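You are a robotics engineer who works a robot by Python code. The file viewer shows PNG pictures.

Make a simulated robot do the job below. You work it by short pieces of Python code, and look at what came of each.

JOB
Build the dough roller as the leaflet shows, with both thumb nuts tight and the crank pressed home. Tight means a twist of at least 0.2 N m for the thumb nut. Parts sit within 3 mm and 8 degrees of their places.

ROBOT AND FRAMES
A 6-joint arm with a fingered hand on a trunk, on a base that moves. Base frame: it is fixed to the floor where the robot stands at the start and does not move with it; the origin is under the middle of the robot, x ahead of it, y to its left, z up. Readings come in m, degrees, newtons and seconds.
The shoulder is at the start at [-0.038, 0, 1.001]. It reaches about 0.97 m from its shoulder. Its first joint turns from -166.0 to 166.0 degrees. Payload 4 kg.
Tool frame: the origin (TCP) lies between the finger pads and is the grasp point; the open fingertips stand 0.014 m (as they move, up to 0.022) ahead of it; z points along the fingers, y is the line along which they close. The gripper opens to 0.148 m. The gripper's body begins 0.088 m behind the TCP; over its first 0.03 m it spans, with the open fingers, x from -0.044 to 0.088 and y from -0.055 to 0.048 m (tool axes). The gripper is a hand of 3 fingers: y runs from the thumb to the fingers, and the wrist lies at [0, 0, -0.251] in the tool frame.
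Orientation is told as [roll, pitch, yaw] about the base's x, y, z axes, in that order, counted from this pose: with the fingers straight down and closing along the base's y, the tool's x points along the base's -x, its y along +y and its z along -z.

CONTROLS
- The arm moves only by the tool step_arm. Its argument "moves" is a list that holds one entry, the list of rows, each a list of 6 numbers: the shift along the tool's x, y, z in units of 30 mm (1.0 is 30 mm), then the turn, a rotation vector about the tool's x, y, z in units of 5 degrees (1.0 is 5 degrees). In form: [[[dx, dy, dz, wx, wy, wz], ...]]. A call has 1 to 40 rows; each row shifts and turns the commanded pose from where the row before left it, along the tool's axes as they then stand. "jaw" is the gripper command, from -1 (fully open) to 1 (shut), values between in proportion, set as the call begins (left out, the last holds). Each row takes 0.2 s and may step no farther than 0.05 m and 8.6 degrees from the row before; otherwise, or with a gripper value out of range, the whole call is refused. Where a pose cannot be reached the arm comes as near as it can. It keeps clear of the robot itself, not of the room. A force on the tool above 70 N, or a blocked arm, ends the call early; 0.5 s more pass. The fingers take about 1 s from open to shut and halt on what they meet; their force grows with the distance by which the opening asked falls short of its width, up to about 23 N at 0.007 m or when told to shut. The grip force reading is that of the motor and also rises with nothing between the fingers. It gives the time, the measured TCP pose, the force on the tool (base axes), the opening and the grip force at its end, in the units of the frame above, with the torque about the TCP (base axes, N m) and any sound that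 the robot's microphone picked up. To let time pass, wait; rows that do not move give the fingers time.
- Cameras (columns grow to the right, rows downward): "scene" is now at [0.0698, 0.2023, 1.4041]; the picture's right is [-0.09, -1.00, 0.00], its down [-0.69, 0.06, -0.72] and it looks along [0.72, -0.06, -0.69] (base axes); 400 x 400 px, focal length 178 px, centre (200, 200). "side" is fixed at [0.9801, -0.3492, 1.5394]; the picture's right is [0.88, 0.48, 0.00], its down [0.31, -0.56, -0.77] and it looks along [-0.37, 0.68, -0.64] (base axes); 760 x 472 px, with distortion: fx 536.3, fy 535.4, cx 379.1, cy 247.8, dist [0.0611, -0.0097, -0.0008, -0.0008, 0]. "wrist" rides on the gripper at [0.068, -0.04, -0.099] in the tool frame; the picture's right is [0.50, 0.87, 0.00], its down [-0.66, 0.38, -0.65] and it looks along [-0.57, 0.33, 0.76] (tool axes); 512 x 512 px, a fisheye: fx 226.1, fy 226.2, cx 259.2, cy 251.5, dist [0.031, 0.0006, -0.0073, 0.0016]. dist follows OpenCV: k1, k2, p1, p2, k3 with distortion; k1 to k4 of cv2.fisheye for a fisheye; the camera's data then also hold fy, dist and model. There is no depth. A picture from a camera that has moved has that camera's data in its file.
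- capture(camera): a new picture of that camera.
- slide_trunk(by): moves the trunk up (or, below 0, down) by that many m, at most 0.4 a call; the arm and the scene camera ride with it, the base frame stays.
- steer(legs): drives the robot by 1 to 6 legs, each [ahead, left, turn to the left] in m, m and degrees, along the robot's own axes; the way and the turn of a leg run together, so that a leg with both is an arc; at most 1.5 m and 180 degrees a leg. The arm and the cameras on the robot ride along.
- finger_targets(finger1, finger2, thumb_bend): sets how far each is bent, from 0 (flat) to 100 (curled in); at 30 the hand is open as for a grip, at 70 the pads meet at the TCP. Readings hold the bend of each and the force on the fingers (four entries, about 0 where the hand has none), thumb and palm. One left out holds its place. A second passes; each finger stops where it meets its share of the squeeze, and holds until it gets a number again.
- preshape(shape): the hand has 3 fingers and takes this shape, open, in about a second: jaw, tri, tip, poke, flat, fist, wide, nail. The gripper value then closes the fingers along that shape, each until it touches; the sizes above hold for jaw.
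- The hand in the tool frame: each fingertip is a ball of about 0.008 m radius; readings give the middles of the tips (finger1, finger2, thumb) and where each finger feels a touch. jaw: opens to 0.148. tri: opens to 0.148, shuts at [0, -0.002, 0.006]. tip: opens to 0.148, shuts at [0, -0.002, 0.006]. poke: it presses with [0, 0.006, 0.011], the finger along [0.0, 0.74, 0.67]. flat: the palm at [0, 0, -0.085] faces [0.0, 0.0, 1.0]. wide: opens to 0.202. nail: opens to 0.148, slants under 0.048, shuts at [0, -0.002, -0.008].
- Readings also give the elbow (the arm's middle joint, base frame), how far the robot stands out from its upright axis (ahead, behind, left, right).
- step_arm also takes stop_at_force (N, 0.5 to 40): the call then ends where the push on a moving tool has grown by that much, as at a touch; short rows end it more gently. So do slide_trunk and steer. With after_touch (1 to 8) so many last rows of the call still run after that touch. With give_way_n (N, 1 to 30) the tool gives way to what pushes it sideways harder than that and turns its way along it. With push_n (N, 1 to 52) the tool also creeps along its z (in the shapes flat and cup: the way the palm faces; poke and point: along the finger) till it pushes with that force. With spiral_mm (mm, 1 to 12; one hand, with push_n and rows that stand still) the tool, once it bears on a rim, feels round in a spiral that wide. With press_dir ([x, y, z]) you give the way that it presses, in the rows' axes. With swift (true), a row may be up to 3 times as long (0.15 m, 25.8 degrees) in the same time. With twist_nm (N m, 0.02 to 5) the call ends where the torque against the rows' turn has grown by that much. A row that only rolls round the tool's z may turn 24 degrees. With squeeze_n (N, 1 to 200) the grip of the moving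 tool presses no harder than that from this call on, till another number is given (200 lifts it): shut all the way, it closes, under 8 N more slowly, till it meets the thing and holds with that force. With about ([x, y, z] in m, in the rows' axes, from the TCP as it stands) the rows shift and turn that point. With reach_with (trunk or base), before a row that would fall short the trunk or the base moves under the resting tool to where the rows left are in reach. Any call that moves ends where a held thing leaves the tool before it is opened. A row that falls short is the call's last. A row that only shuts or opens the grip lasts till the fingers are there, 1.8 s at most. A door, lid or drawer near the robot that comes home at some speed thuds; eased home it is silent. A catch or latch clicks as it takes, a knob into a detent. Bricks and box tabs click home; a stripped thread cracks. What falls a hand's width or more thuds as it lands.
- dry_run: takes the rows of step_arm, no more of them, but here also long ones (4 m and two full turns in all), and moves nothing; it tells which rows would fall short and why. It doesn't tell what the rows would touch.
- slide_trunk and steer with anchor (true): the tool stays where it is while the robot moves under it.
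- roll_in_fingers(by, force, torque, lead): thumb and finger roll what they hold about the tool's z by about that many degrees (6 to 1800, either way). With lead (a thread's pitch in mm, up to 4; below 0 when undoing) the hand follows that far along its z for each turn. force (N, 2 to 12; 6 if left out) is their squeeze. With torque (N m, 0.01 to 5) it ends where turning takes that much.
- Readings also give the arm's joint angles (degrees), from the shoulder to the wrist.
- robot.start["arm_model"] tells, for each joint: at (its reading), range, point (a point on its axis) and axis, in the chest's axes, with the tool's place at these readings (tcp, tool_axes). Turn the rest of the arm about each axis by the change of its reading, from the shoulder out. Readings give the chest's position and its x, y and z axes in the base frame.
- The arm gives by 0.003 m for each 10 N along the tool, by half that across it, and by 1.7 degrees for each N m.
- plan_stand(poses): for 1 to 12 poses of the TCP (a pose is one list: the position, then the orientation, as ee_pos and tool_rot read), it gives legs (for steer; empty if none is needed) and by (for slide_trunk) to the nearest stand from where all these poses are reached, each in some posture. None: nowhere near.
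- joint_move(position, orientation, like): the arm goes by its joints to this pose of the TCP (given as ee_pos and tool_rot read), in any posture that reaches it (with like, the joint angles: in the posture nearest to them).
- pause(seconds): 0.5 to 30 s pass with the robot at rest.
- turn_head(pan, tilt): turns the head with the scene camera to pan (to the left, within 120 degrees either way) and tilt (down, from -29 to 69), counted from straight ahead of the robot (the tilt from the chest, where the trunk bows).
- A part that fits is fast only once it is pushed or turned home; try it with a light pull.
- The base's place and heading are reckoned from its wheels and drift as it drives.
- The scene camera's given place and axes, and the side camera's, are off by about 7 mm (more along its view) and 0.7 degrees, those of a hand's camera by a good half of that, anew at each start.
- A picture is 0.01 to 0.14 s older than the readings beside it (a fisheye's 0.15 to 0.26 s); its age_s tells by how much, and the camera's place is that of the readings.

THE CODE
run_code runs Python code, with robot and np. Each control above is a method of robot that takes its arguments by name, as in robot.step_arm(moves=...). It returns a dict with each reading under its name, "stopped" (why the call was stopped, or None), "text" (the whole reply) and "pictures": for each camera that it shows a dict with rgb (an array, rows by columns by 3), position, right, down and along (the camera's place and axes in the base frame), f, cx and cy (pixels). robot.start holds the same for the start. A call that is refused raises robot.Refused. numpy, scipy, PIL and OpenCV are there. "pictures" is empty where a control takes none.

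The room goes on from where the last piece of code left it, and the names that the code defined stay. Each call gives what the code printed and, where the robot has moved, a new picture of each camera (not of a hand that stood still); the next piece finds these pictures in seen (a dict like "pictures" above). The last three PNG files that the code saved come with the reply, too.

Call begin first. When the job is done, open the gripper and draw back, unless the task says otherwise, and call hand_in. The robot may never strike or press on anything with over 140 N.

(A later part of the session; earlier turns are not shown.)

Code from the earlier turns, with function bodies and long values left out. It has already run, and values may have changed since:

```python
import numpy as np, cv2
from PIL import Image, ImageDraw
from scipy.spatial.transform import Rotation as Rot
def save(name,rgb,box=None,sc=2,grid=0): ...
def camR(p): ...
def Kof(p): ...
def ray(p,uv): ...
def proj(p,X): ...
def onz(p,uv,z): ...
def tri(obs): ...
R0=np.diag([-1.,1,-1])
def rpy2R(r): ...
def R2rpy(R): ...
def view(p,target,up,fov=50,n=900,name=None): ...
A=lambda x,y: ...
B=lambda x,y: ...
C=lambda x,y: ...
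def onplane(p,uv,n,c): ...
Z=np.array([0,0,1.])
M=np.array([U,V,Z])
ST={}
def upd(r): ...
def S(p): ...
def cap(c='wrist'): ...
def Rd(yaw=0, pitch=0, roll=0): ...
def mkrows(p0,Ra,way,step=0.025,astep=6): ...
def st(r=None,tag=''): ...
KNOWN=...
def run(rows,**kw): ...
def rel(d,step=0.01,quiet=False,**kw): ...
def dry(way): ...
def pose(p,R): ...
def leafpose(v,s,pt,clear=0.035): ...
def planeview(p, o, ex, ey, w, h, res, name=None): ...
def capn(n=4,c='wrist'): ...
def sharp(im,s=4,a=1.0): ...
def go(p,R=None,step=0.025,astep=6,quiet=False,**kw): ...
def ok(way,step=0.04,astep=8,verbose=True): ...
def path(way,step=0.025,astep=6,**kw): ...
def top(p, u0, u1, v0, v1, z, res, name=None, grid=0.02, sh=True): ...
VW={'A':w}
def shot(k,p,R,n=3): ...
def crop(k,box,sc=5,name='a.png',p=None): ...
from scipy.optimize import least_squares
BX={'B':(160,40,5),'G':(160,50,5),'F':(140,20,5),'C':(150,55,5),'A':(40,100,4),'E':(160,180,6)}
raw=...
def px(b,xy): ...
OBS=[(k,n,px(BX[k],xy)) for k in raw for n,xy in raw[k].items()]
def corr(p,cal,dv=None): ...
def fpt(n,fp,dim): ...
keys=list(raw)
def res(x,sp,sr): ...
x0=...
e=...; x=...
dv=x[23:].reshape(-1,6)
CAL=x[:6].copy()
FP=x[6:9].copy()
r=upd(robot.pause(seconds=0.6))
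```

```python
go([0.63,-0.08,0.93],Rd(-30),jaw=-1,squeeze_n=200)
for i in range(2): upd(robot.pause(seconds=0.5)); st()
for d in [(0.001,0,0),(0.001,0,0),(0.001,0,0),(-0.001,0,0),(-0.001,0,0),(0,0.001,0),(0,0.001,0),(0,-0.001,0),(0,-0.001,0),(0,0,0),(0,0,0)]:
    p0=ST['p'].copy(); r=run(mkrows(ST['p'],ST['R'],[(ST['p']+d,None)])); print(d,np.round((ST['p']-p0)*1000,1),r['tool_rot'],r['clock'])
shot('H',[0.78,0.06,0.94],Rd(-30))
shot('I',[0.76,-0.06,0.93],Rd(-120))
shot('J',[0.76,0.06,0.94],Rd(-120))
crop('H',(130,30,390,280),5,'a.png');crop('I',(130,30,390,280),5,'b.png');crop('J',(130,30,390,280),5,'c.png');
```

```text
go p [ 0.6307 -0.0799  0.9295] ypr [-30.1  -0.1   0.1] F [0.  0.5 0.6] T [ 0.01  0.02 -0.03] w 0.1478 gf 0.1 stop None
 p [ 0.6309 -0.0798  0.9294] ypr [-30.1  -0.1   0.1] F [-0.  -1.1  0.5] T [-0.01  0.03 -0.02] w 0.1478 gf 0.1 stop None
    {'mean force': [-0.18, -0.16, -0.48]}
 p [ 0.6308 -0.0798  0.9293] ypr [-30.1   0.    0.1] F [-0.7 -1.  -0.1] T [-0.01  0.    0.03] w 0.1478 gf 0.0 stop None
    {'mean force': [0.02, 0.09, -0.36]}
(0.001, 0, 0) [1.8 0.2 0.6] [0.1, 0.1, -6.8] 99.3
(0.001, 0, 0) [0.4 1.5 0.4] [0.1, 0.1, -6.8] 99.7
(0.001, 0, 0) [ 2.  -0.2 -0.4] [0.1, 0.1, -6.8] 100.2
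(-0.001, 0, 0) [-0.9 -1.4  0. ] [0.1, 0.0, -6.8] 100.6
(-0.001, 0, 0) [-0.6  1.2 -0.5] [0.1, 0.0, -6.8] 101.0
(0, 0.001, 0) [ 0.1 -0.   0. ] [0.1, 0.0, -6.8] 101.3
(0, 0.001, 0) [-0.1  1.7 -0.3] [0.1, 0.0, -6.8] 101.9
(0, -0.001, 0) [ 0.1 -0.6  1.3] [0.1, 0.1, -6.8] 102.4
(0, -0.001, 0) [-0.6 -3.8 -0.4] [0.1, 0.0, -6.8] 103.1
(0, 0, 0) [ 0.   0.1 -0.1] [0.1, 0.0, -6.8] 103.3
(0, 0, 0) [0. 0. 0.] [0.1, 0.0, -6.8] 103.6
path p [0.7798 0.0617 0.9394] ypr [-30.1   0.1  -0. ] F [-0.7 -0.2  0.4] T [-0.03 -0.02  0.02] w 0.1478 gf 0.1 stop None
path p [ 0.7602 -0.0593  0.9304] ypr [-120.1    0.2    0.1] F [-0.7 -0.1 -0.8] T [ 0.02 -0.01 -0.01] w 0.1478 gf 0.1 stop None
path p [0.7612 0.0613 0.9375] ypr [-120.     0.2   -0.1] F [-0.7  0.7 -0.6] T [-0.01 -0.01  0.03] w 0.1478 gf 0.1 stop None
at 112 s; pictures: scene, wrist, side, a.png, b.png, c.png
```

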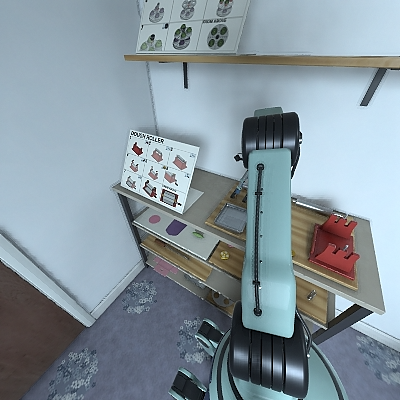

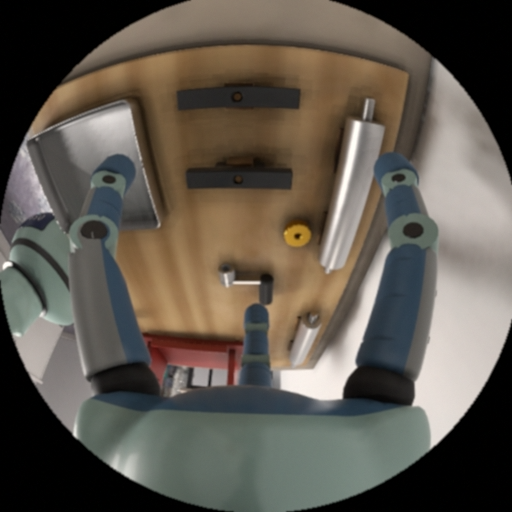

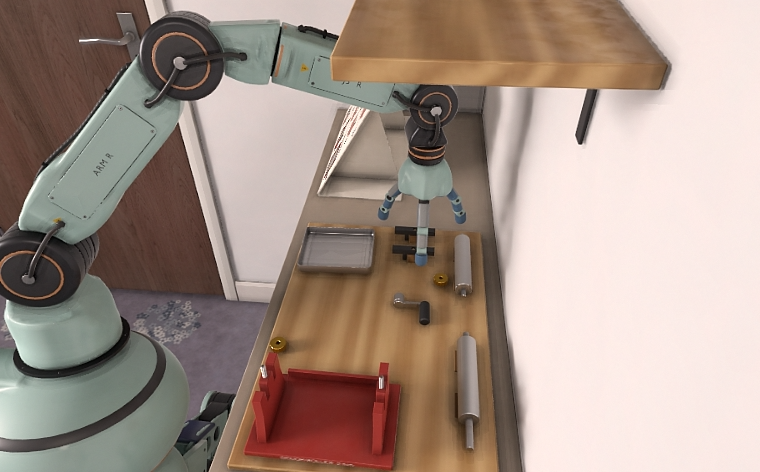

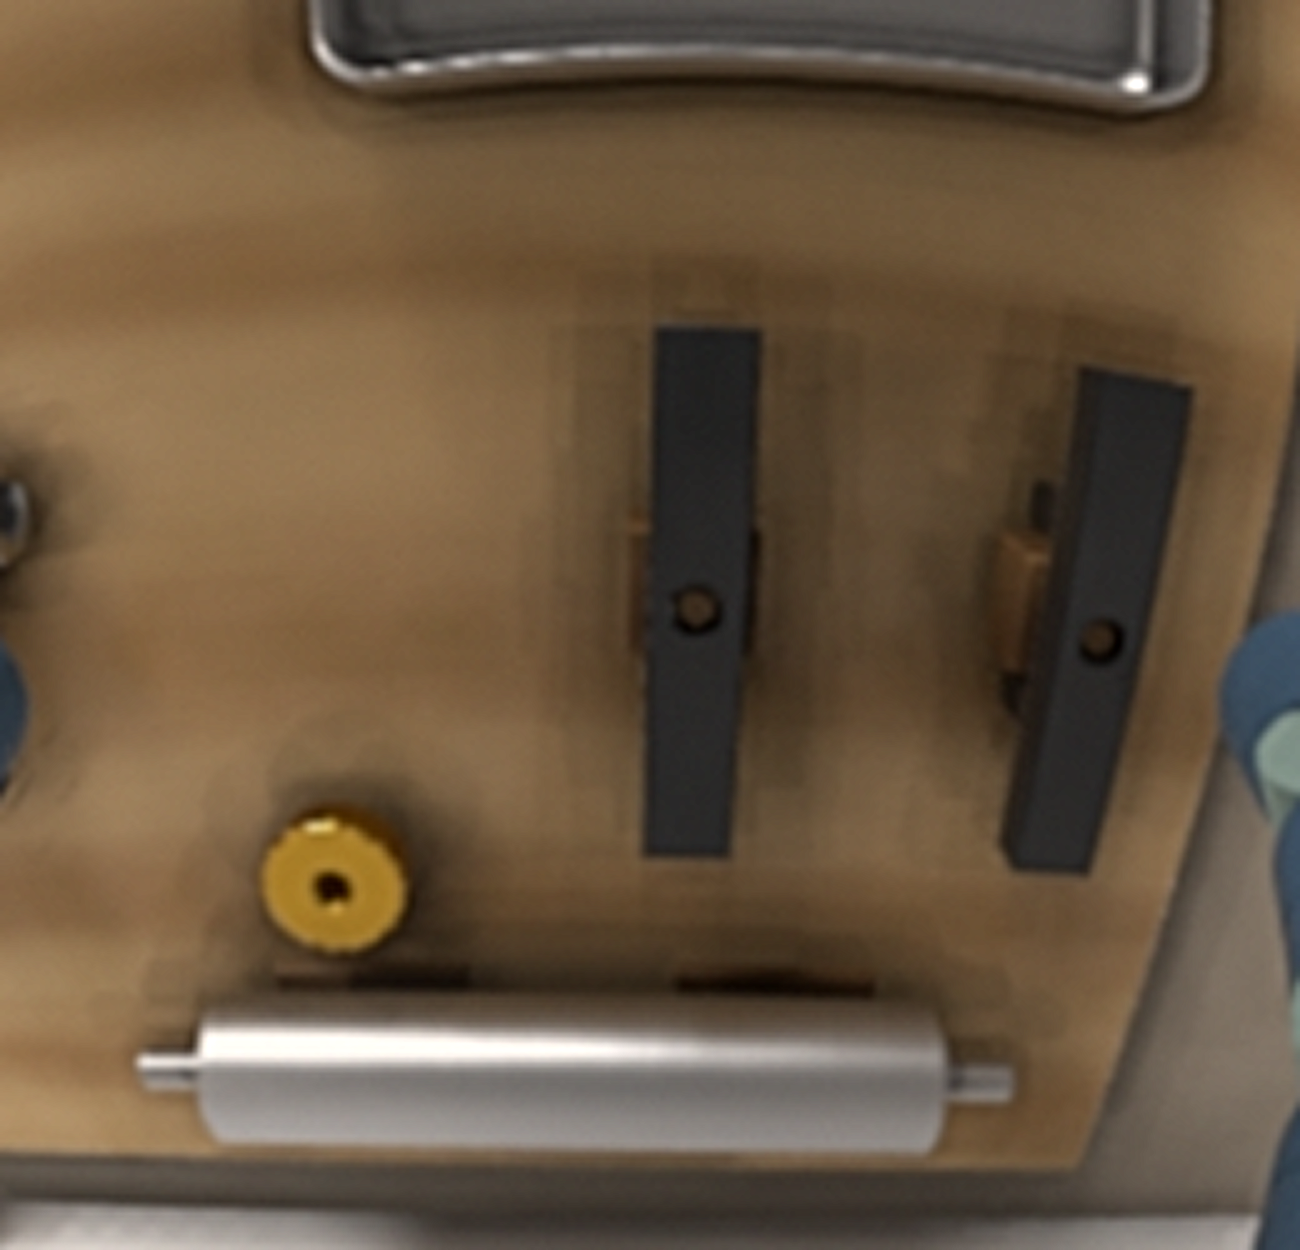

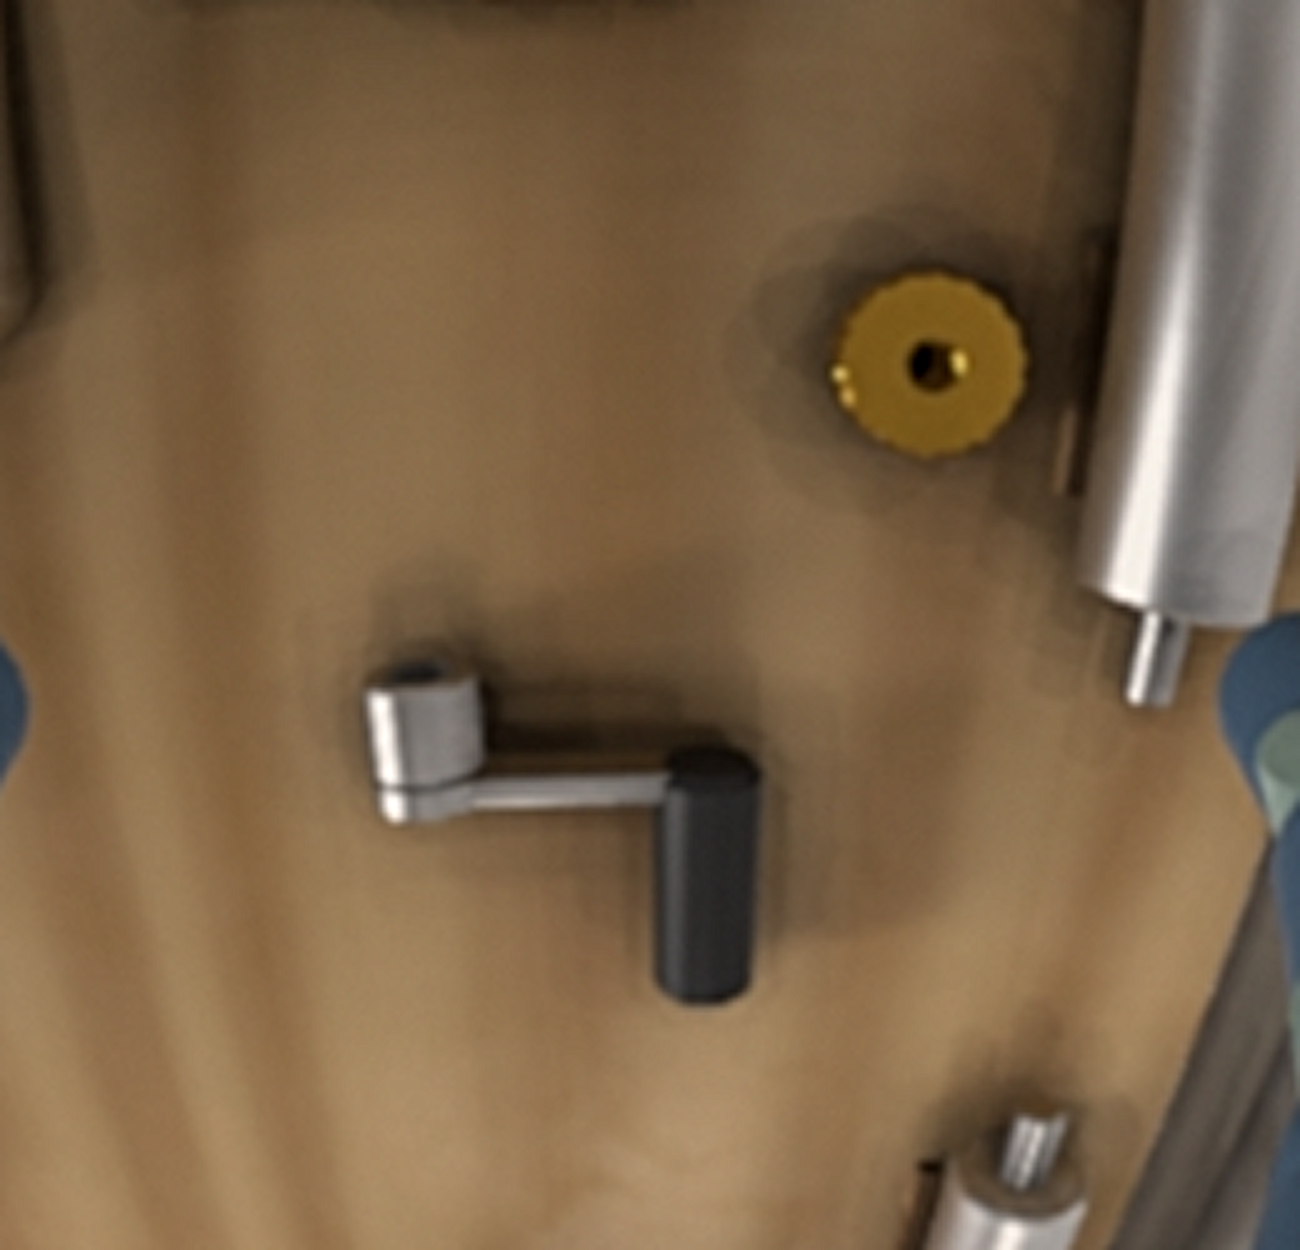

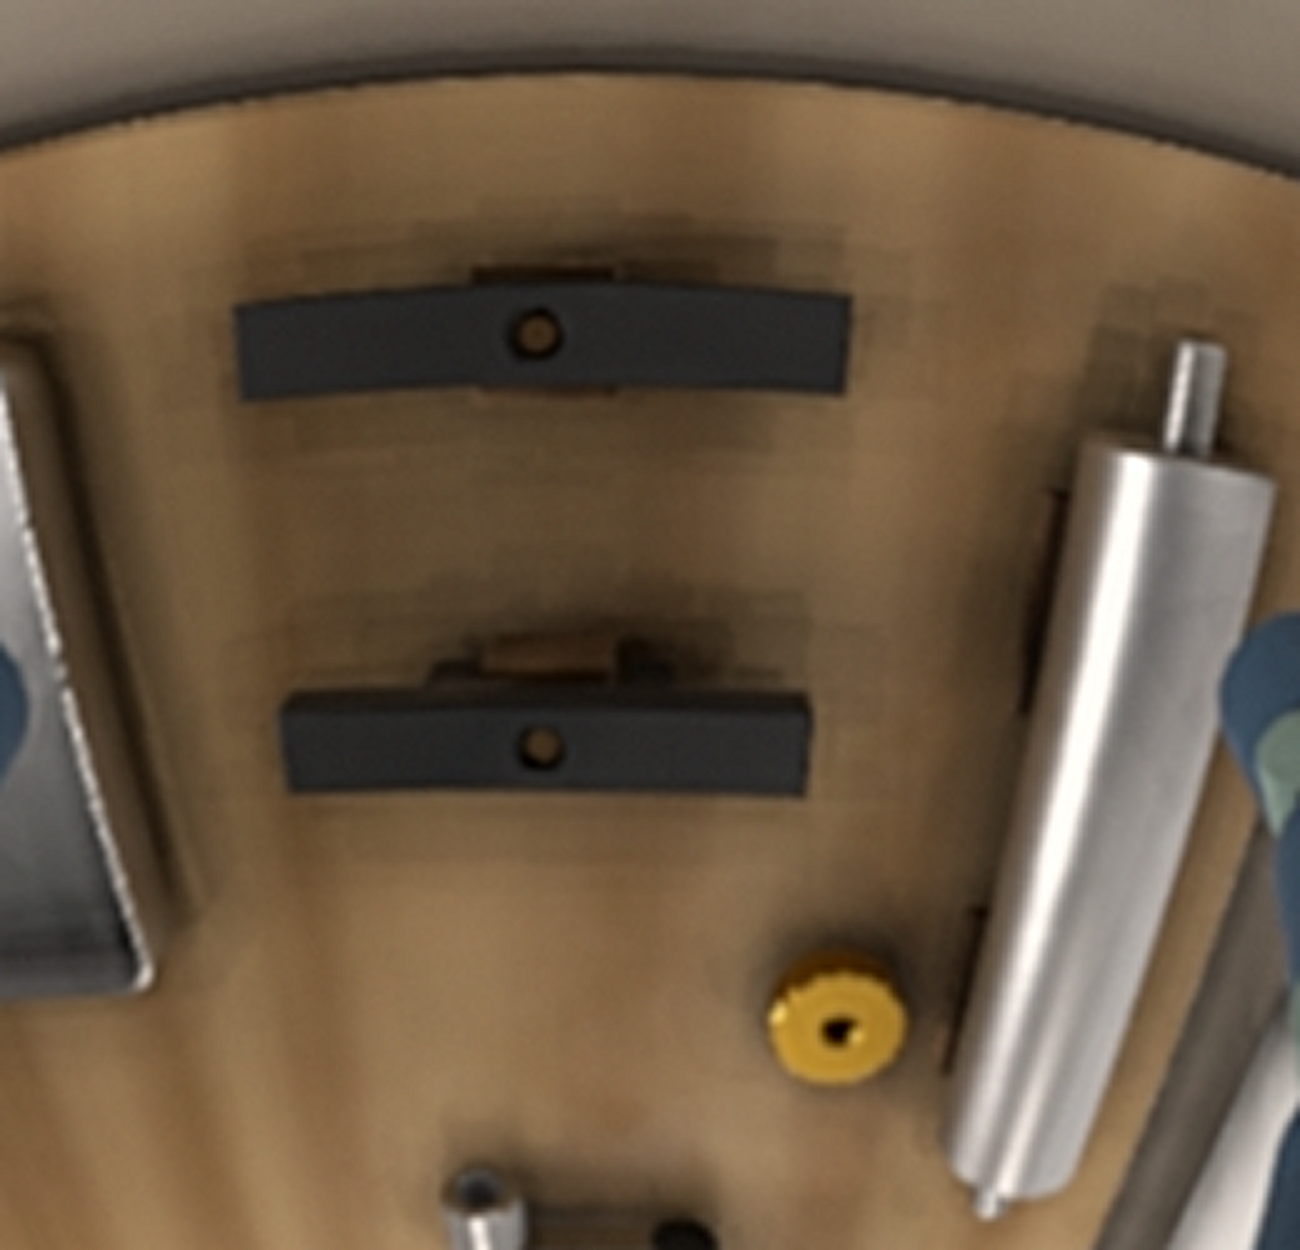

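```python
ref=capn(2)
def patch(p,cam,c,z,half=0.05,res=0.0003):
    q=dict(cam); q['rgb']=p['rgb']
    return cv2.cvtColor(planeview(q,[c[0]-half,c[1]-half,z],[1,0,0],[0,1,0],2*half,2*half,res),cv2.COLOR_RGB2GRAY).astype(np.float32)
def shift(a,b,res=0.0003):
    W=np.eye(2,3,dtype=np.float32); cc,W=cv2.findTransformECC(a,b,W,cv2.MOTION_TRANSLATION,(3,200,1e-6),None,5); return -W[:,2]*res*1000
c0=[0.755,0.10]; a0=patch(ref,ref,c0,0.88); cum=np.zeros(3); Rr=ST['R'].copy(); p00=ST['p'].copy()
for d in [(1,0,0),(1,0,0),(1,0,0),(-1,0,0),(-1,0,0),(-1,0,0),(0,1,0),(0,1,0),(0,-1,0),(0,-1,0),(0.5,0,0),(0.5,0,0),(-0.5,0,0),(-0.5,0,0)]:
    d=np.array(d)*1e-3; cum+=d
    r=run(mkrows([0,0,0],Rr,[(d,None)])); p1=ST['p'].copy(); upd(robot.pause(seconds=0.5)); q=capn(1)
    print('cmd',np.round(cum*1000,1),'read',np.round((p1-p00)*1000,1),np.round((ST['p']-p00)*1000,1),'seen',np.round(shift(a0,patch(q,ref,c0,0.88)),2))
```

```text
cmd [1. 0. 0.] read [-0.1  0.   0. ] [0.3 0.7 1.7] seen [0.75 0.19]
cmd [2. 0. 0.] read [-0.7 -0.8  1.6] [-0.7 -0.8  1.6] seen [ 1.3  -0.52]
cmd [3. 0. 0.] read [ 3.2 -0.6  2.6] [ 3.2 -0.6  2.7] seen [ 2.55 -0.86]
cmd [2. 0. 0.] read [ 1.2 -1.2  1.3] [ 1.2 -1.3  1.3] seen [ 1.7  -1.38]
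cmd [1. 0. 0.] read [-0.7 -0.7  1.9] [-0.7 -0.7  1.9] seen [ 0.16 -0.53]
cmd [0. 0. 0.] read [-1.8 -0.5  1.8] [-0.7  0.5  1.7] seen [-0.58 -0.39]
cmd [0. 1. 0.] read [-1.3  0.2  1.6] [-1.2  0.2  1.6] seen [-1.06  0.48]
cmd [0. 2. 0.] read [-1.1  2.5  1. ] [-1.   2.4  0.9] seen [-0.71  1.84]
cmd [0. 1. 0.] read [-0.1  1.   2.9] [-0.1  1.1  2.8] seen [-0.23  0.97]
cmd [0. 0. 0.] read [-1.  -0.1  1. ] [-1.  -0.   1.1] seen [-0.61 -0.34]
cmd [0.5 0.  0. ] read [-1.  -0.   1.1] [-1.  -0.   1.1] seen [-0.61 -0.33]
cmd [1. 0. 0.] read [-1.  -0.   1.1] [-1.  -0.   1.1] seen [-0.6  -0.33]
cmd [0.5 0.  0. ] read [-1.  -0.   1.1] [-1.  -0.   1.1] seen [-0.61 -0.33]
cmd [0. 0. 0.] read [-1.  -0.   1.1] [-1.  -0.   1.1] seen [-0.61 -0.34]
at 125 s; pictures: scene, wrist, side
```

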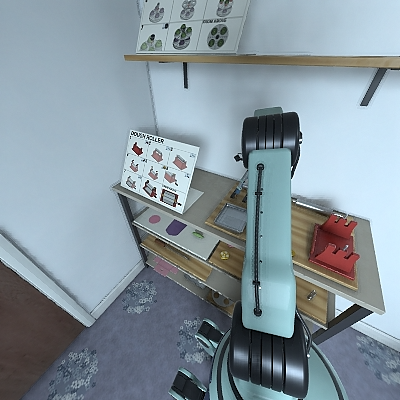

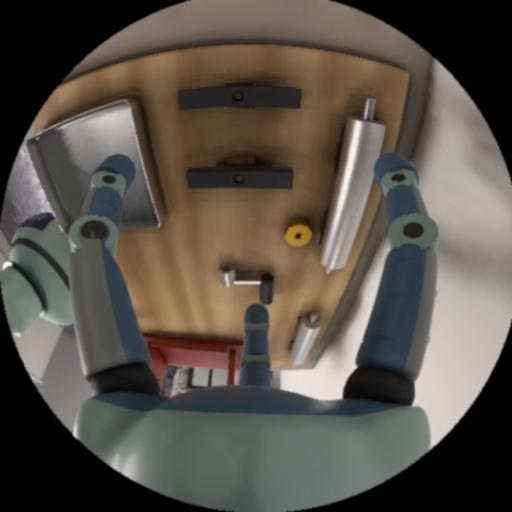

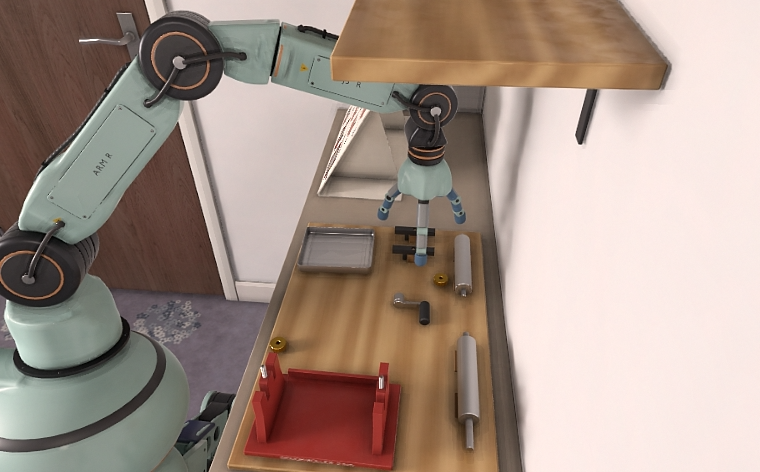

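```python
CAL[2]=-0.002
lib3='''
def sync():
    ST['cp']=ST['p'].copy(); ST['cR']=ST['R'].copy(); ST['n']=1
def apply_rows(p,R,rows):
    p=p.copy()
    for r in rows:
        p=p+R@np.array(r[:3])*0.03; R=R@Rot.from_rotvec(np.radians(np.array(r[3:])*5)).as_matrix()
    return p,R
def Fm(r=None):
    r=r or ST['r']; return M@np.array(r.get('mean force',r['force']))
def run(rows,contact=False,**kw):
    for i in range(0,len(rows),40):
        ch=rows[i:i+40]
        r=upd(robot.step_arm(moves=[ch],**kw))
        ST['cp'],ST['cR']=apply_rows(ST['cp'],ST['cR'],ch)
        if r.get('stopped') or [k for k in r if 'out of reach' in k] or 'push_n' in kw or 'give_way_n' in kw:
            if 'give_way_n' in kw or 'twist_nm' in kw or [k for k in r if 'out of reach' in k] or np.abs(np.array(ch)[:,3:]).max()>0.05: ST['cR']=ST['R'].copy()
            ST['cp']=ST['p'].copy(); ST['n']=1
            if r.get('stopped') or [k for k in r if 'out of reach' in k]: break
        elif not contact and np.abs(np.array(ch)[:,:3]).sum()>0.05:
            ST['n']=min(ST['n']+1,7); g=1/ST['n']
            ST['cp']=ST['cp']+g*(ST['p']-ST['cp'])
            ST['cR']=ST['cR']@Rot.from_rotvec(g*Rot.from_matrix(ST['cR'].T@ST['R']).as_rotvec()).as_matrix()
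    return r
def st(r=None,tag=''):
    r=r or ST['r']
    e=Rot.from_matrix(ST['R']@R0.T).as_euler('zyx',degrees=True)
    print(tag,'c',ST['cp'],'p-c',np.round((ST['p']-ST['cp'])*1000,1),'ypr',np.round(e,1),'F',np.round(Fm(r),1),'T',np.round(M@np.array(r['ft_torque']),2),'w',r['gripper_width'],'gf',r['gripper_force'],('STOP '+r['stopped'][:70]) if r.get('stopped') else '')
    ex={k:v for k,v in r.items() if k not in KNOWN and not k.startswith('stopped')}
    if ex: print('   ',ex)
KNOWN.update(['mean force',"joints allow a turn about the tool's z of"])
def ok(way,step=0.04,astep=8,verbose=True):
    rows=mkrows(ST['cp'],ST['cR'],way,step,astep)
    if len(rows)>40: rows=mkrows(ST['cp'],ST['cR'],way,0.1,20)
    t=robot.dry_run(moves=[rows])['text'].split('\\n')[0]
    g=t.startswith('every row')
    if verbose and not g: print(t)
    return g
def path(way,step=0.025,astep=6,quiet=False,still=0,**kw):
    if not ok(way): raise RuntimeError('not in reach')
    r=run(mkrows(ST['cp'],ST['cR'],way,step,astep)+[[0.]*6]*still,**kw)
    if not quiet or r.get('stopped'): st(r,'')
    if [k for k in r if 'out of reach' in k]: raise RuntimeError('fell short')
    return r
def go(p,R=None,step=0.025,astep=6,**kw): return path([(p,R)],step,astep,**kw)
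def rel(d,step=0.01,**kw): return go(ST['cp']+np.array(d,float),None,step,**kw)
def hold(n=4,quiet=False,**kw):
    r=run([[0.]*6]*n,**kw)
    if not quiet: st(r,'hold')
    return r
def cam_at(q,p,R):
    # wrist camera (calibrated) for tool pose p,R
    q=dict(q); q['tcp']=np.array(p); q['Rt']=R
    q['position']=p+R@CAMP; q['right'],q['down'],q['along']=(R@CAMR).T; return q
def look(n=2,wait=0.5,wc=0.7):
    if wait: upd(robot.pause(seconds=wait))
    q=capn(n); q['tips']=np.array(ST['r']['fingertips'])
    p=wc*ST['cp']+(1-wc)*ST['p']; R=ST['cR']@Rot.from_rotvec((1-wc)*Rot.from_matrix(ST['cR'].T@ST['R']).as_rotvec()).as_matrix()
    return cam_at(q,p,R)
'''
open('lib3.py','w').write(lib3); exec(lib3)
cs=[corr(VW[k],CAL) for k in VW]
CAMP=np.mean([c['Rt'].T@(c['position']-c['tcp']) for c in cs],0); CAMR=Rot.from_matrix([c['Rt'].T@camR(c) for c in cs]).mean().as_matrix()
print(CAMP,CAMR.T, np.std([c['Rt'].T@(c['position']-c['tcp']) for c in cs],0))
sync(); ST['cp']=p00+np.array([-0.0001,0.0,0.0015]); ST['n']=4
W={k:corr(VW[k],CAL) for k in VW}
b=(130,30,5)
def T(*a): 
    X,e=tri([(W[k],px(bb,xy)) for k,bb,xy in a]); return X,e
print('cap1 hole',T(('H',b,(697,609)),('J',b,(541,748))))
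print('cap2 hole',T(('H',b,(1101,641)),('J',b,(536,335))))
for nm,h,j in [('c1',(655,328),(288,794)),('c1',(761,330),(280,713)),('c1',(731,857),(811,715)),('c1',(643,856),(805,797)),('c2',(1080,367),(242,402)),('c2',(1192,388),(236,308)),('c2',(1088,876),(852,296)),('c2',(1014,870),(845,394))]:
    print(nm,T(('H',b,h),('J',b,j)))
print('nut2',T(('H',b,(332,888)),('J',b,(837,1030)),('I',b,(934,365)),('A',BX['A'],(1141,740))))
print('idler -v end',T(('H',b,(138,1069)),('J',b,(988,1212)),('I',b,(1148,700)),('A',BX['A'],(1028,798))))
print('idler +v end',T(('H',b,(1013,1083)),('J',b,(1200,345))))
print('drive +v end',T(('I',b,(1040,1114)),('A',BX['A'],(845,802)),('B',BX['B'],(915,1199))))
print('drive -v end',T(('A',BX['A'],(430,786)),('B',BX['B'],(320,1194))))
print('hub face',T(('I',b,(423,672)),('J',b,(479,1190)),('A',BX['A'],(1062,613))))
```

```text
[ 0.0677 -0.0358 -0.1023] [[ 0.5016  0.8651 -0.0011]
 [-0.6522  0.3773 -0.6574]
 [-0.5683  0.3305  0.7535]] [0.0013 0.0008 0.0007]
cap1 hole (array([0.7479, 0.0722, 0.8835]), [[-0.8, 1.0], [-0.9, -0.7]])
cap2 hole (array([0.7493, 0.1323, 0.8834]), [[-0.8, 0.7], [-1.1, -0.8]])
c1 (array([0.7083, 0.0664, 0.8849]), [[-0.7, 0.8], [-0.7, -0.5]])
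c1 (array([0.7086, 0.0797, 0.8839]), [[-1.0, 1.1], [-1.1, -0.7]])
c1 (array([0.7876, 0.0784, 0.8846]), [[-0.7, 0.9], [-0.9, -0.8]])
c1 (array([0.7878, 0.0646, 0.8838]), [[-0.7, 0.9], [-0.8, -0.8]])
c2 (array([0.7088, 0.1253, 0.8796]), [[0.4, -0.3], [0.4, 0.3]])
c2 (array([0.7098, 0.1396, 0.8841]), [[-1.0, 0.7], [-1.2, -0.6]])
c2 (array([0.7896, 0.1383, 0.8835]), [[-0.7, 0.7], [-1.0, -0.8]])
c2 (array([0.7893, 0.125 , 0.8834]), [[-0.8, 0.9], [-1.1, -1.0]])
nut2 (array([0.8006, 0.0095, 0.8698]), [[-0.2, 0.9], [-0.2, -0.7], [-1.0, 0.0], [-0.1, 0.2]])
idler -v end (array([ 0.8393, -0.0376,  0.8724]), [[1.0, 0.6], [-0.7, -1.0], [-1.5, 0.6], [-0.4, 0.9]])
idler +v end (array([0.8427, 0.1383, 0.8737]), [[-0.6, 0.7], [-0.9, -0.9]])
drive +v end (array([ 0.8388, -0.1213,  0.8724]), [[-1.1, -1.0], [0.0, 0.3], [-0.3, 0.5]])
drive -v end (array([ 0.8328, -0.3246,  0.8735]), [[-0.0, -0.1], [0.0, 0.2]])
hub face (array([ 0.7279, -0.0373,  0.8674]), [[-0.9, -0.9], [0.2, -0.1], [-0.5, 0.3]])
at 125 s; pictures: none, as the robot has not moved
```

```python
for k in VW:
    c=VW[k]; print(k,np.round(c['Rt'].T@(c['position']-c['tcp'])*1000,1),np.round(np.degrees(Rot.from_matrix((c['Rt'].T@camR(c))@CAMR.T).as_rotvec()),2))
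cum=np.zeros(3)
for d in [(2,0,0),(2,0,0),(-2,0,0),(-2,0,0),(0,2,0),(0,2,0),(0,-2,0),(0,-2,0)]:
    d=np.array(d)*1e-3; cum+=d
    r=run(mkrows([0,0,0],Rr,[(d,None)])); upd(robot.pause(seconds=0.5)); q=capn(1)
    print('cmd',np.round(cum*1000,1),'read',np.round((ST['p']-p00)*1000,1),'cam',np.round((q['position']-ref['position'])*1000,1),'seen',np.round(shift(a0,patch(q,ref,c0,0.88)),2))
print(robot.capture(camera='wrist').keys())
```

```text
A [  68.1  -39.3 -100.3] [ 0.22  0.28 -0.07]
B [  68.3  -39.1 -100.8] [0.18 0.22 0.01]
C [  66.5  -40.  -100.3] [0.2  0.25 0.02]
D [ 66.8 -39.  -99.6] [0.09 0.16 0.17]
E [  70.8  -40.3 -100.3] [0.27 0.14 0.09]
F [ 68.8 -38.4 -99.8] [0.32 0.16 0.06]
G [ 67.3 -39.7 -99.8] [0.22 0.2  0.05]
T [ 67.7 -37.3 -99.4] [0.15 0.17 0.08]
H [  69.9  -38.7 -100. ] [0.18 0.23 0.11]
I [  70.   -40.  -100.6] [0.27 0.22 0.02]
J [  69.3  -39.3 -102.1] [0.2  0.27 0.19]
cmd [2. 0. 0.] read [1.2 0.2 2. ] cam [-0.3 -0.6 -0.9] seen [1.02 0.06]
cmd [4. 0. 0.] read [2.2 0.3 1.7] cam [ 1.2  0.6 -0.6] seen [ 2.28 -0.33]
cmd [2. 0. 0.] read [ 1.8 -2.   1.1] cam [ 1.1 -0.5 -1.2] seen [ 1.47 -0.81]
cmd [0. 0. 0.] read [-1.   0.2  2.4] cam [-1.7 -0.8 -1.3] seen [-0.67 -0.94]
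cmd [0. 2. 0.] read [-1.8  1.4  1.3] cam [-1.3  1.4 -0.2] seen [-1.07  1.92]
cmd [0. 4. 0.] read [-0.8  2.9  2. ] cam [-1.5  3.5 -1.4] seen [-1.16  4.1 ]
cmd [0. 2. 0.] read [-0.   2.   1.9] cam [-0.7  2.2 -0.8] seen [-1.06  1.94]
cmd [0. 0. 0.] read [-0.5  1.4  1.1] cam [-1.4  0.2 -1.4] seen [-0.99 -0.21]
dict_keys(['stopped', 'text', 'taken', 'pictures'])
at 133 s; pictures: scene, wrist, side
```

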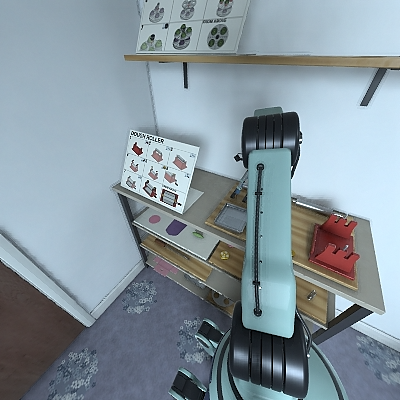

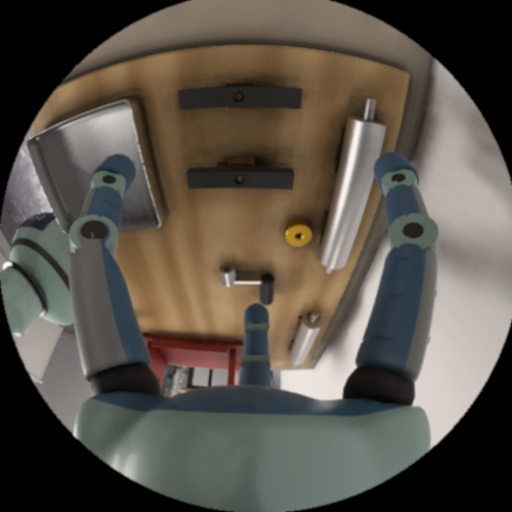

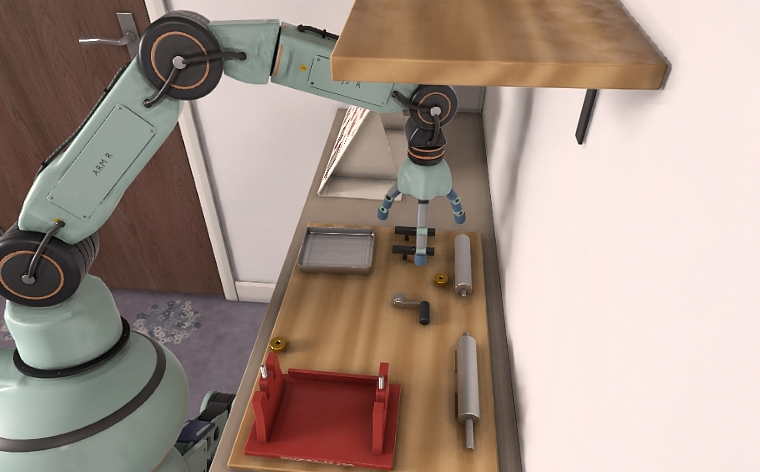

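```python
CAMP=np.array([0.068,-0.04,-0.099])*0.5+0.5*np.array([0.0685,-0.0392,-0.1003])+CAL[:3]; print(CAMP)
for k in VW: VW[k]['tcp']=VW[k]['position']-VW[k]['Rt']@(CAMP-CAL[:3])
W={k:corr(VW[k],CAL,dv[keys.index(k)] if k in keys else None) for k in VW}
def look(n=2,wait=0.5,wc=0.6):
    if wait: upd(robot.pause(seconds=wait))
    q=capn(n); q['tips']=np.array(ST['r']['fingertips'])
    R=ST['cR']@Rot.from_rotvec((1-wc)*Rot.from_matrix(ST['cR'].T@ST['R']).as_rotvec()).as_matrix()
    pm=0.4*ST['p']+0.6*(q['position']-R@(CAMP-CAL[:3])); q['pm']=pm
    return cam_at(q,wc*ST['cp']+(1-wc)*pm,R)
def Fr(l):
    c,s_=np.cos(FP[2]),np.sin(FP[2]); l=np.array(l,float); return np.stack([FP[0]+c*l[...,0]-s_*l[...,1],FP[1]+s_*l[...,0]+c*l[...,1],l[...,2]],-1)
FX=lambda: Fr([1,0,0])-Fr([0,0,0]); FY=lambda: Fr([0,1,0])-Fr([0,0,0])
def ruler(im,x0,y0,res,sx=1,sy=1,g=0.01):
    I=Image.fromarray(sharp(im,0.0008/res,0.8)); d=ImageDraw.Draw(I)
    for i in range(-400,1200):
        t=i*g/2; X=(t-x0)*sx/res
        if 0<=X<I.width:
            d.line([(X,0),(X,12 if i%2==0 else 6)],fill=(0,255,0))
            if i%2==0: d.text((X-8,13),'%d'%round(t*1000),fill=(0,255,0))
        Y=(t-y0)*sy/res
        if 0<=Y<I.height:
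            d.line([(0,Y),(12 if i%2==0 else 6,Y)],fill=(0,255,0))
            if i%2==0: d.text((13,Y-5),'%d'%round(t*1000),fill=(0,255,0))
    return np.array(I)
ZT=0.948
ims=[ruler(planeview(W['B'],Fr([-0.063,-0.05,ZT]),FY(),-FX(),0.1,0.03,1e-4),-0.05,-0.063,1e-4,1,-1),
     ruler(planeview(W['G'],Fr([0.093,-0.05,ZT]),FY(),-FX(),0.1,0.03,1e-4),-0.05,0.093,1e-4,1,-1),
     ruler(planeview(W['B'],Fr([0.0725,-0.05,0.975]),FY(),-Z,0.1,0.065,1e-4),-0.05,0.975,1e-4,1,-1)]
Image.fromarray(np.vstack(ims)).save('a.png')
top(W['H'],0.79,0.93,-0.06,0.16,0.872,0.00016,'b.png',0.01);
```

```text
[ 0.0675 -0.0362 -0.1017]
at 133 s; pictures: a.png, b.png
```

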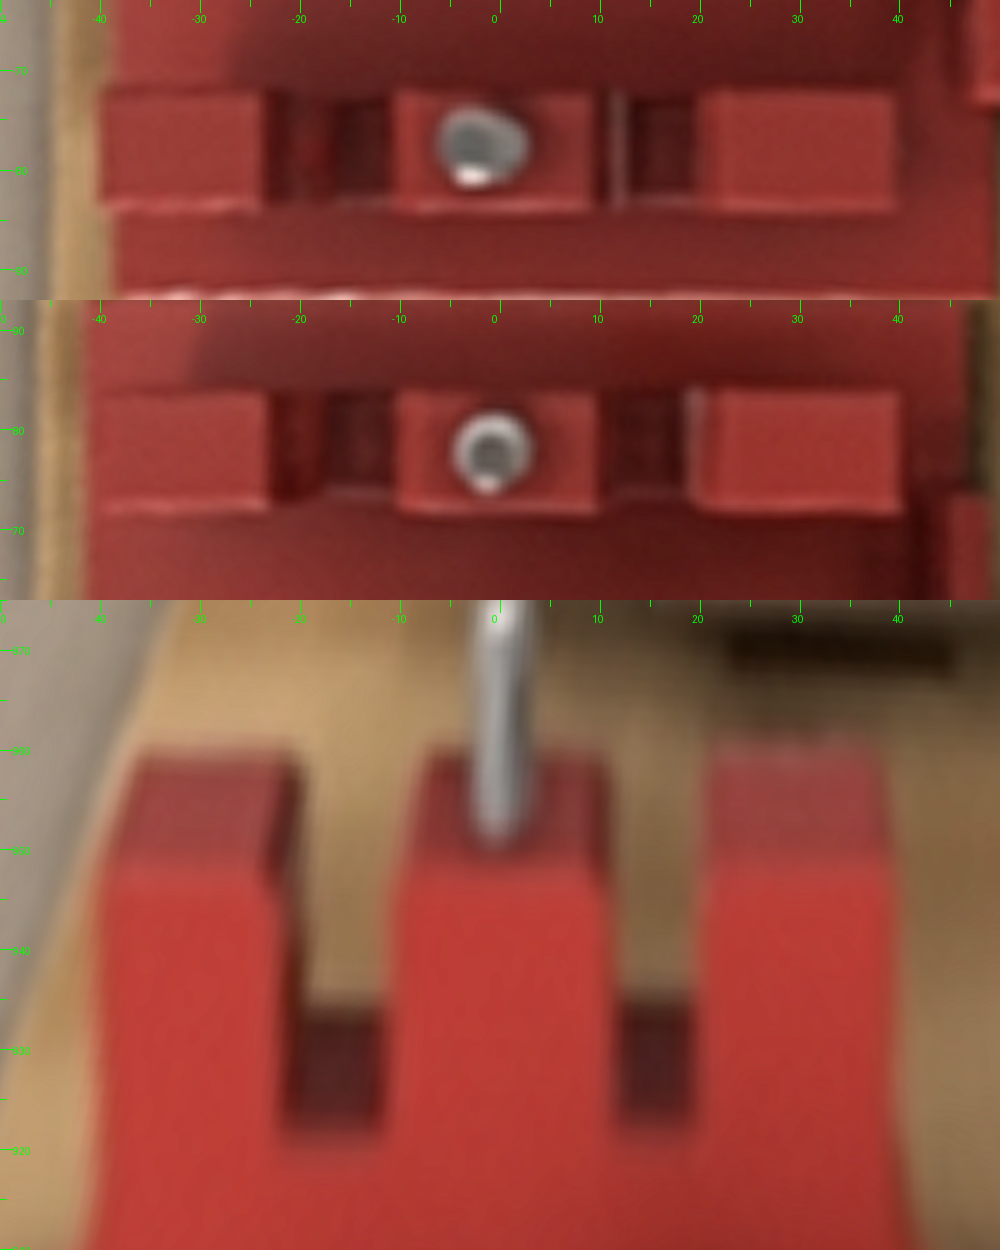

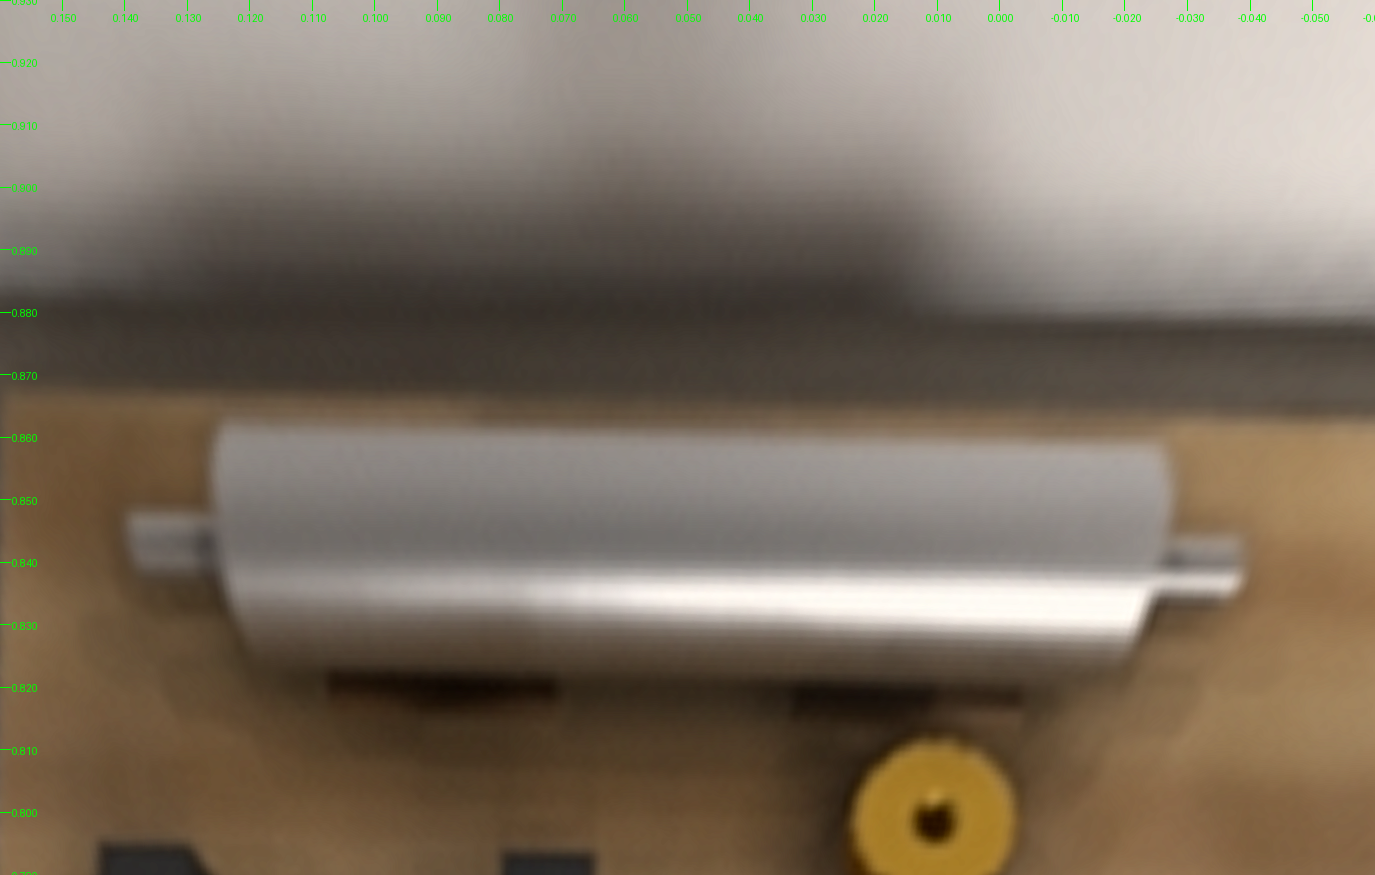

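```python
def jw(w): return float(np.clip(1-2*w/0.148,-1,1))
def tipsW(): return ST['cp']+np.array(ST['r']['fingertips'])@ST['cR'].T
Rg=Rot.from_euler('z',-1.2,degrees=True).as_matrix()@Rd(-90,-11)
idl=np.array([0.8415,0.0505,0.872]); goff=np.array([0,-0.0077,0.004])
pg=idl-Rg@goff; print(pg)
go([0.78,0.05,0.95],Rg,jaw=jw(0.068)); hold(3); print(ST['r']['fingertips'],ST['r']['bend'])
go(pg-Rg[:,2]*0.045,Rg)
q=look(); print(tipsW())
def mark(q,pts,box=(130,60,390,320),sc=4,name='a.png',lines=()):
    im=crop(None,box,sc,name,p=q); I=Image.fromarray(im); d=ImageDraw.Draw(I)
    f=lambda X:(proj(q,np.array(X))-box[:2]+.5)*sc-.5
    for X in pts:
        x_,y_=f(X); d.line([(x_-6,y_),(x_+6,y_)],fill=(0,255,0)); d.line([(x_,y_-6),(x_,y_+6)],fill=(0,255,0))
    for L in lines:
        d.line([tuple(t) for t in f(L)],fill=(0,255,255))
    I.save(name)
def circ(c,ax,r,n=40):
    ax=np.array(ax,float)/np.linalg.norm(ax); a=np.cross(ax,[0.3,0.5,0.81]);a/=np.linalg.norm(a);b_=np.cross(ax,a); t=np.linspace(0,2*np.pi,n)[:,None]
    return np.array(c)+r*(np.cos(t)*a+np.sin(t)*b_)
ax=np.array([0.021,1,0])
mark(q,list(tipsW()),(60,40,460,400),3,lines=[circ(idl+ax*t,ax,r_) for t,r_ in [(0.088,0.004),(-0.088,0.004),(0.07,0.015),(-0.07,0.015)]]+[circ(t,t-q['position'],0.008) for t in tipsW()])
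```

```text
[0.8483 0.0504 0.8774]
 c [0.7801 0.0498 0.9501] p-c [ 0.8 -0.9  0.7] ypr [-91.4 -11.5  -0.5] F [-0.  -0.1 -0.8] T [ 0.03 -0.01  0.  ] w 0.0699 gf 5.8 
hold c [0.7801 0.0498 0.9501] p-c [ 0.8 -0.7  0.7] ypr [-91.4 -11.5  -0.5] F [ 0.3 -0.2  0.2] T [-0.01 -0.02 -0.03] w 0.0684 gf 0.0 
[[0.0359, 0.0212, 0.0057], [-0.0356, 0.0208, 0.0057], [0.0003, -0.0424, 0.0052]] [52.0, 52.0, 51.0]
 c [0.8398 0.0505 0.9217] p-c [ 0.7 -0.2  0.9] ypr [-91.5 -11.3  -0.5] F [-0.6 -0.3  1.3] T [ 0.01  0.04 -0.01] w 0.0684 gf 0.1 
[[0.8625 0.0859 0.9202]
 [0.8606 0.0144 0.9201]
 [0.7992 0.0517 0.9085]]
at 137 s; pictures: scene, wrist, side, a.png
```

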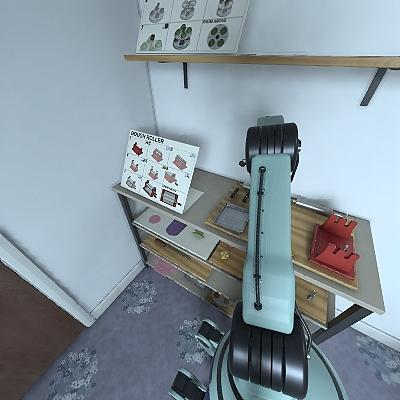

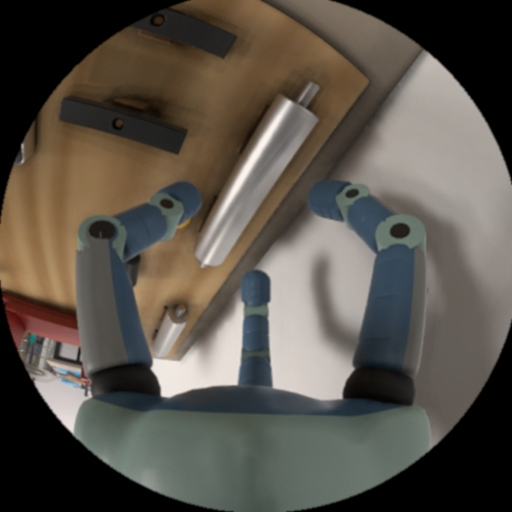

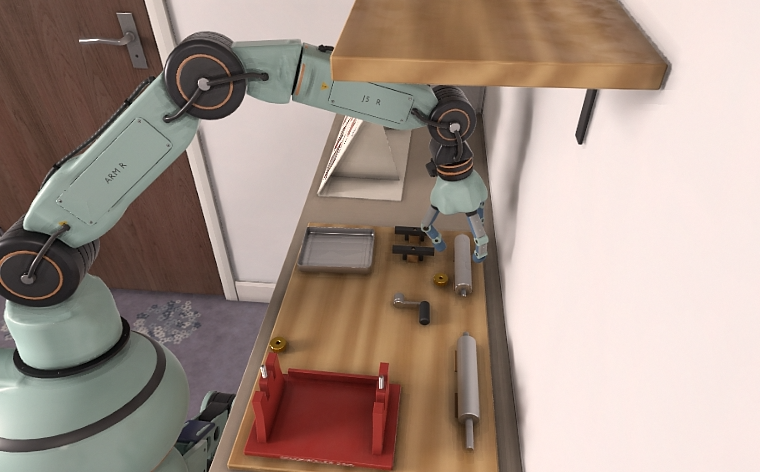

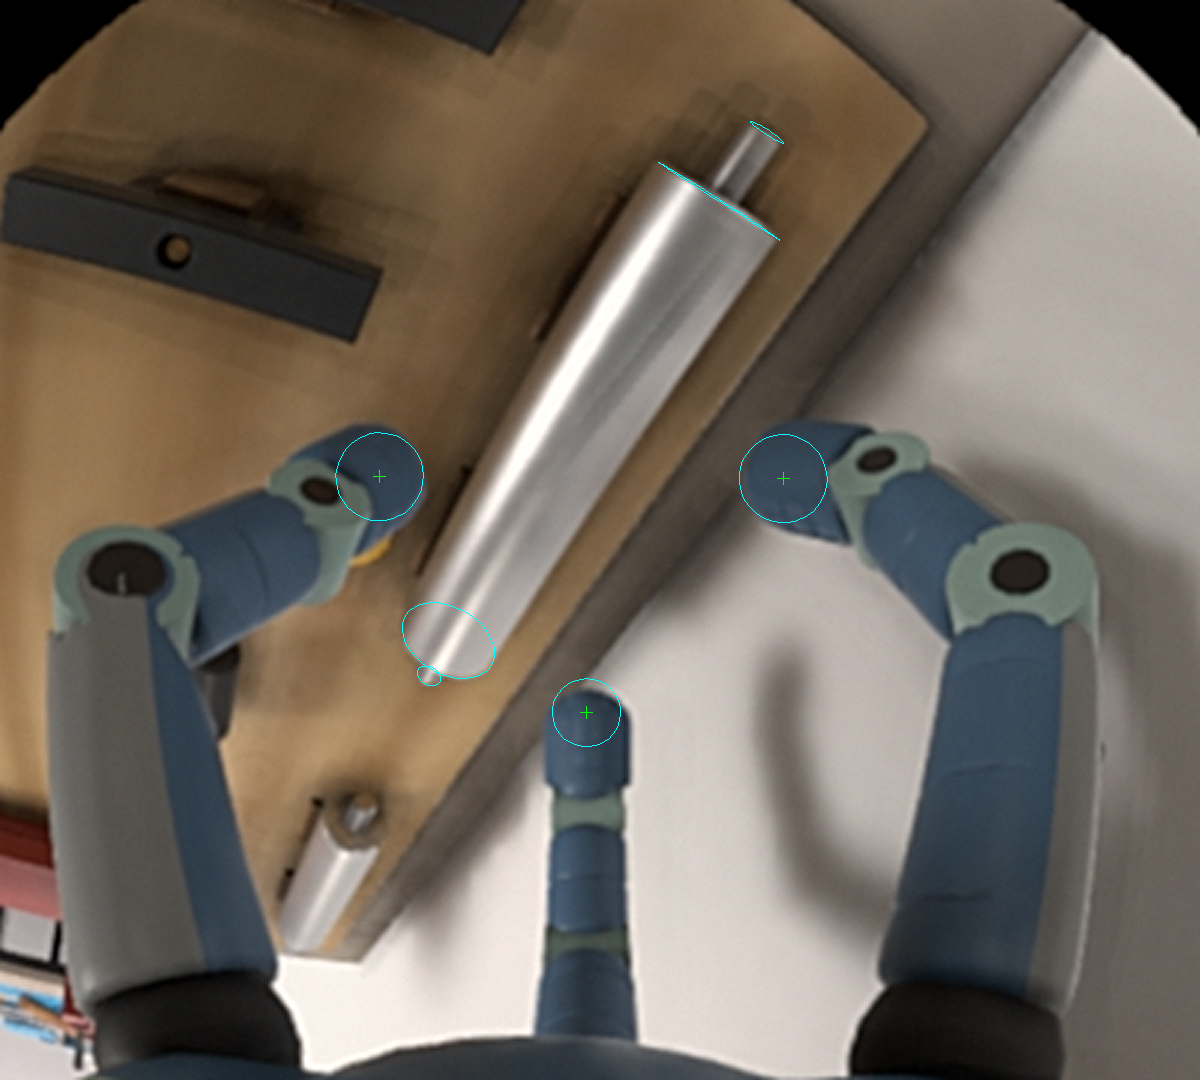

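```python
go(pg-Rg[:,2]*0.015,Rg,step=0.008,stop_at_force=4)
r=go(pg-Rg[:,2]*0.002,Rg,step=0.003,stop_at_force=3); print(tipsW(),r['finger forces'])
q1=look()
r=hold(6,jaw=jw(0.046),squeeze_n=10); print(r['fingertips'],r['finger forces'],r['bend'])
q2=look()
crop(None,(130,60,390,320),4,'a.png',q1);crop(None,(130,60,390,320),4,'b.png',q2);
```

```text
c [0.8455 0.0502 0.8923] p-c [ 0.7 -1.1  0.8] ypr [-91.4 -11.4  -0.5] F [0.3 0.1 0.3] T [0.   0.   0.02] w 0.0684 gf 0.0 
 c [0.8479 0.0505 0.8796] p-c [-0.3  0.8  1.1] ypr [-91.4 -11.5  -0.5] F [-1.1 -0.7  0.4] T [ 0.01 -0.03  0.  ] w 0.0684 gf 0.0 
[[0.8705 0.0859 0.878 ]
 [0.8686 0.0145 0.878 ]
 [0.8073 0.0517 0.8663]] [0.0, 0.0, 0.0, 0.0, 0.1, 0.0]
hold c [0.8479 0.0505 0.8796] p-c [-0.4  0.8  1.2] ypr [-91.4 -11.5  -0.5] F [-0.  -0.2 -0. ] T [ 0.   -0.02 -0.04] w 0.0451 gf 0.1 
[[0.0268, 0.016, 0.0055], [-0.0264, 0.0152, 0.006], [-0.0004, -0.0312, 0.0058]] [0.0, 0.0, 0.1, 0.0, 0.0, 0.1] [58.0, 58.0, 58.0]
at 143 s; pictures: scene, wrist, side, a.png, b.png
```

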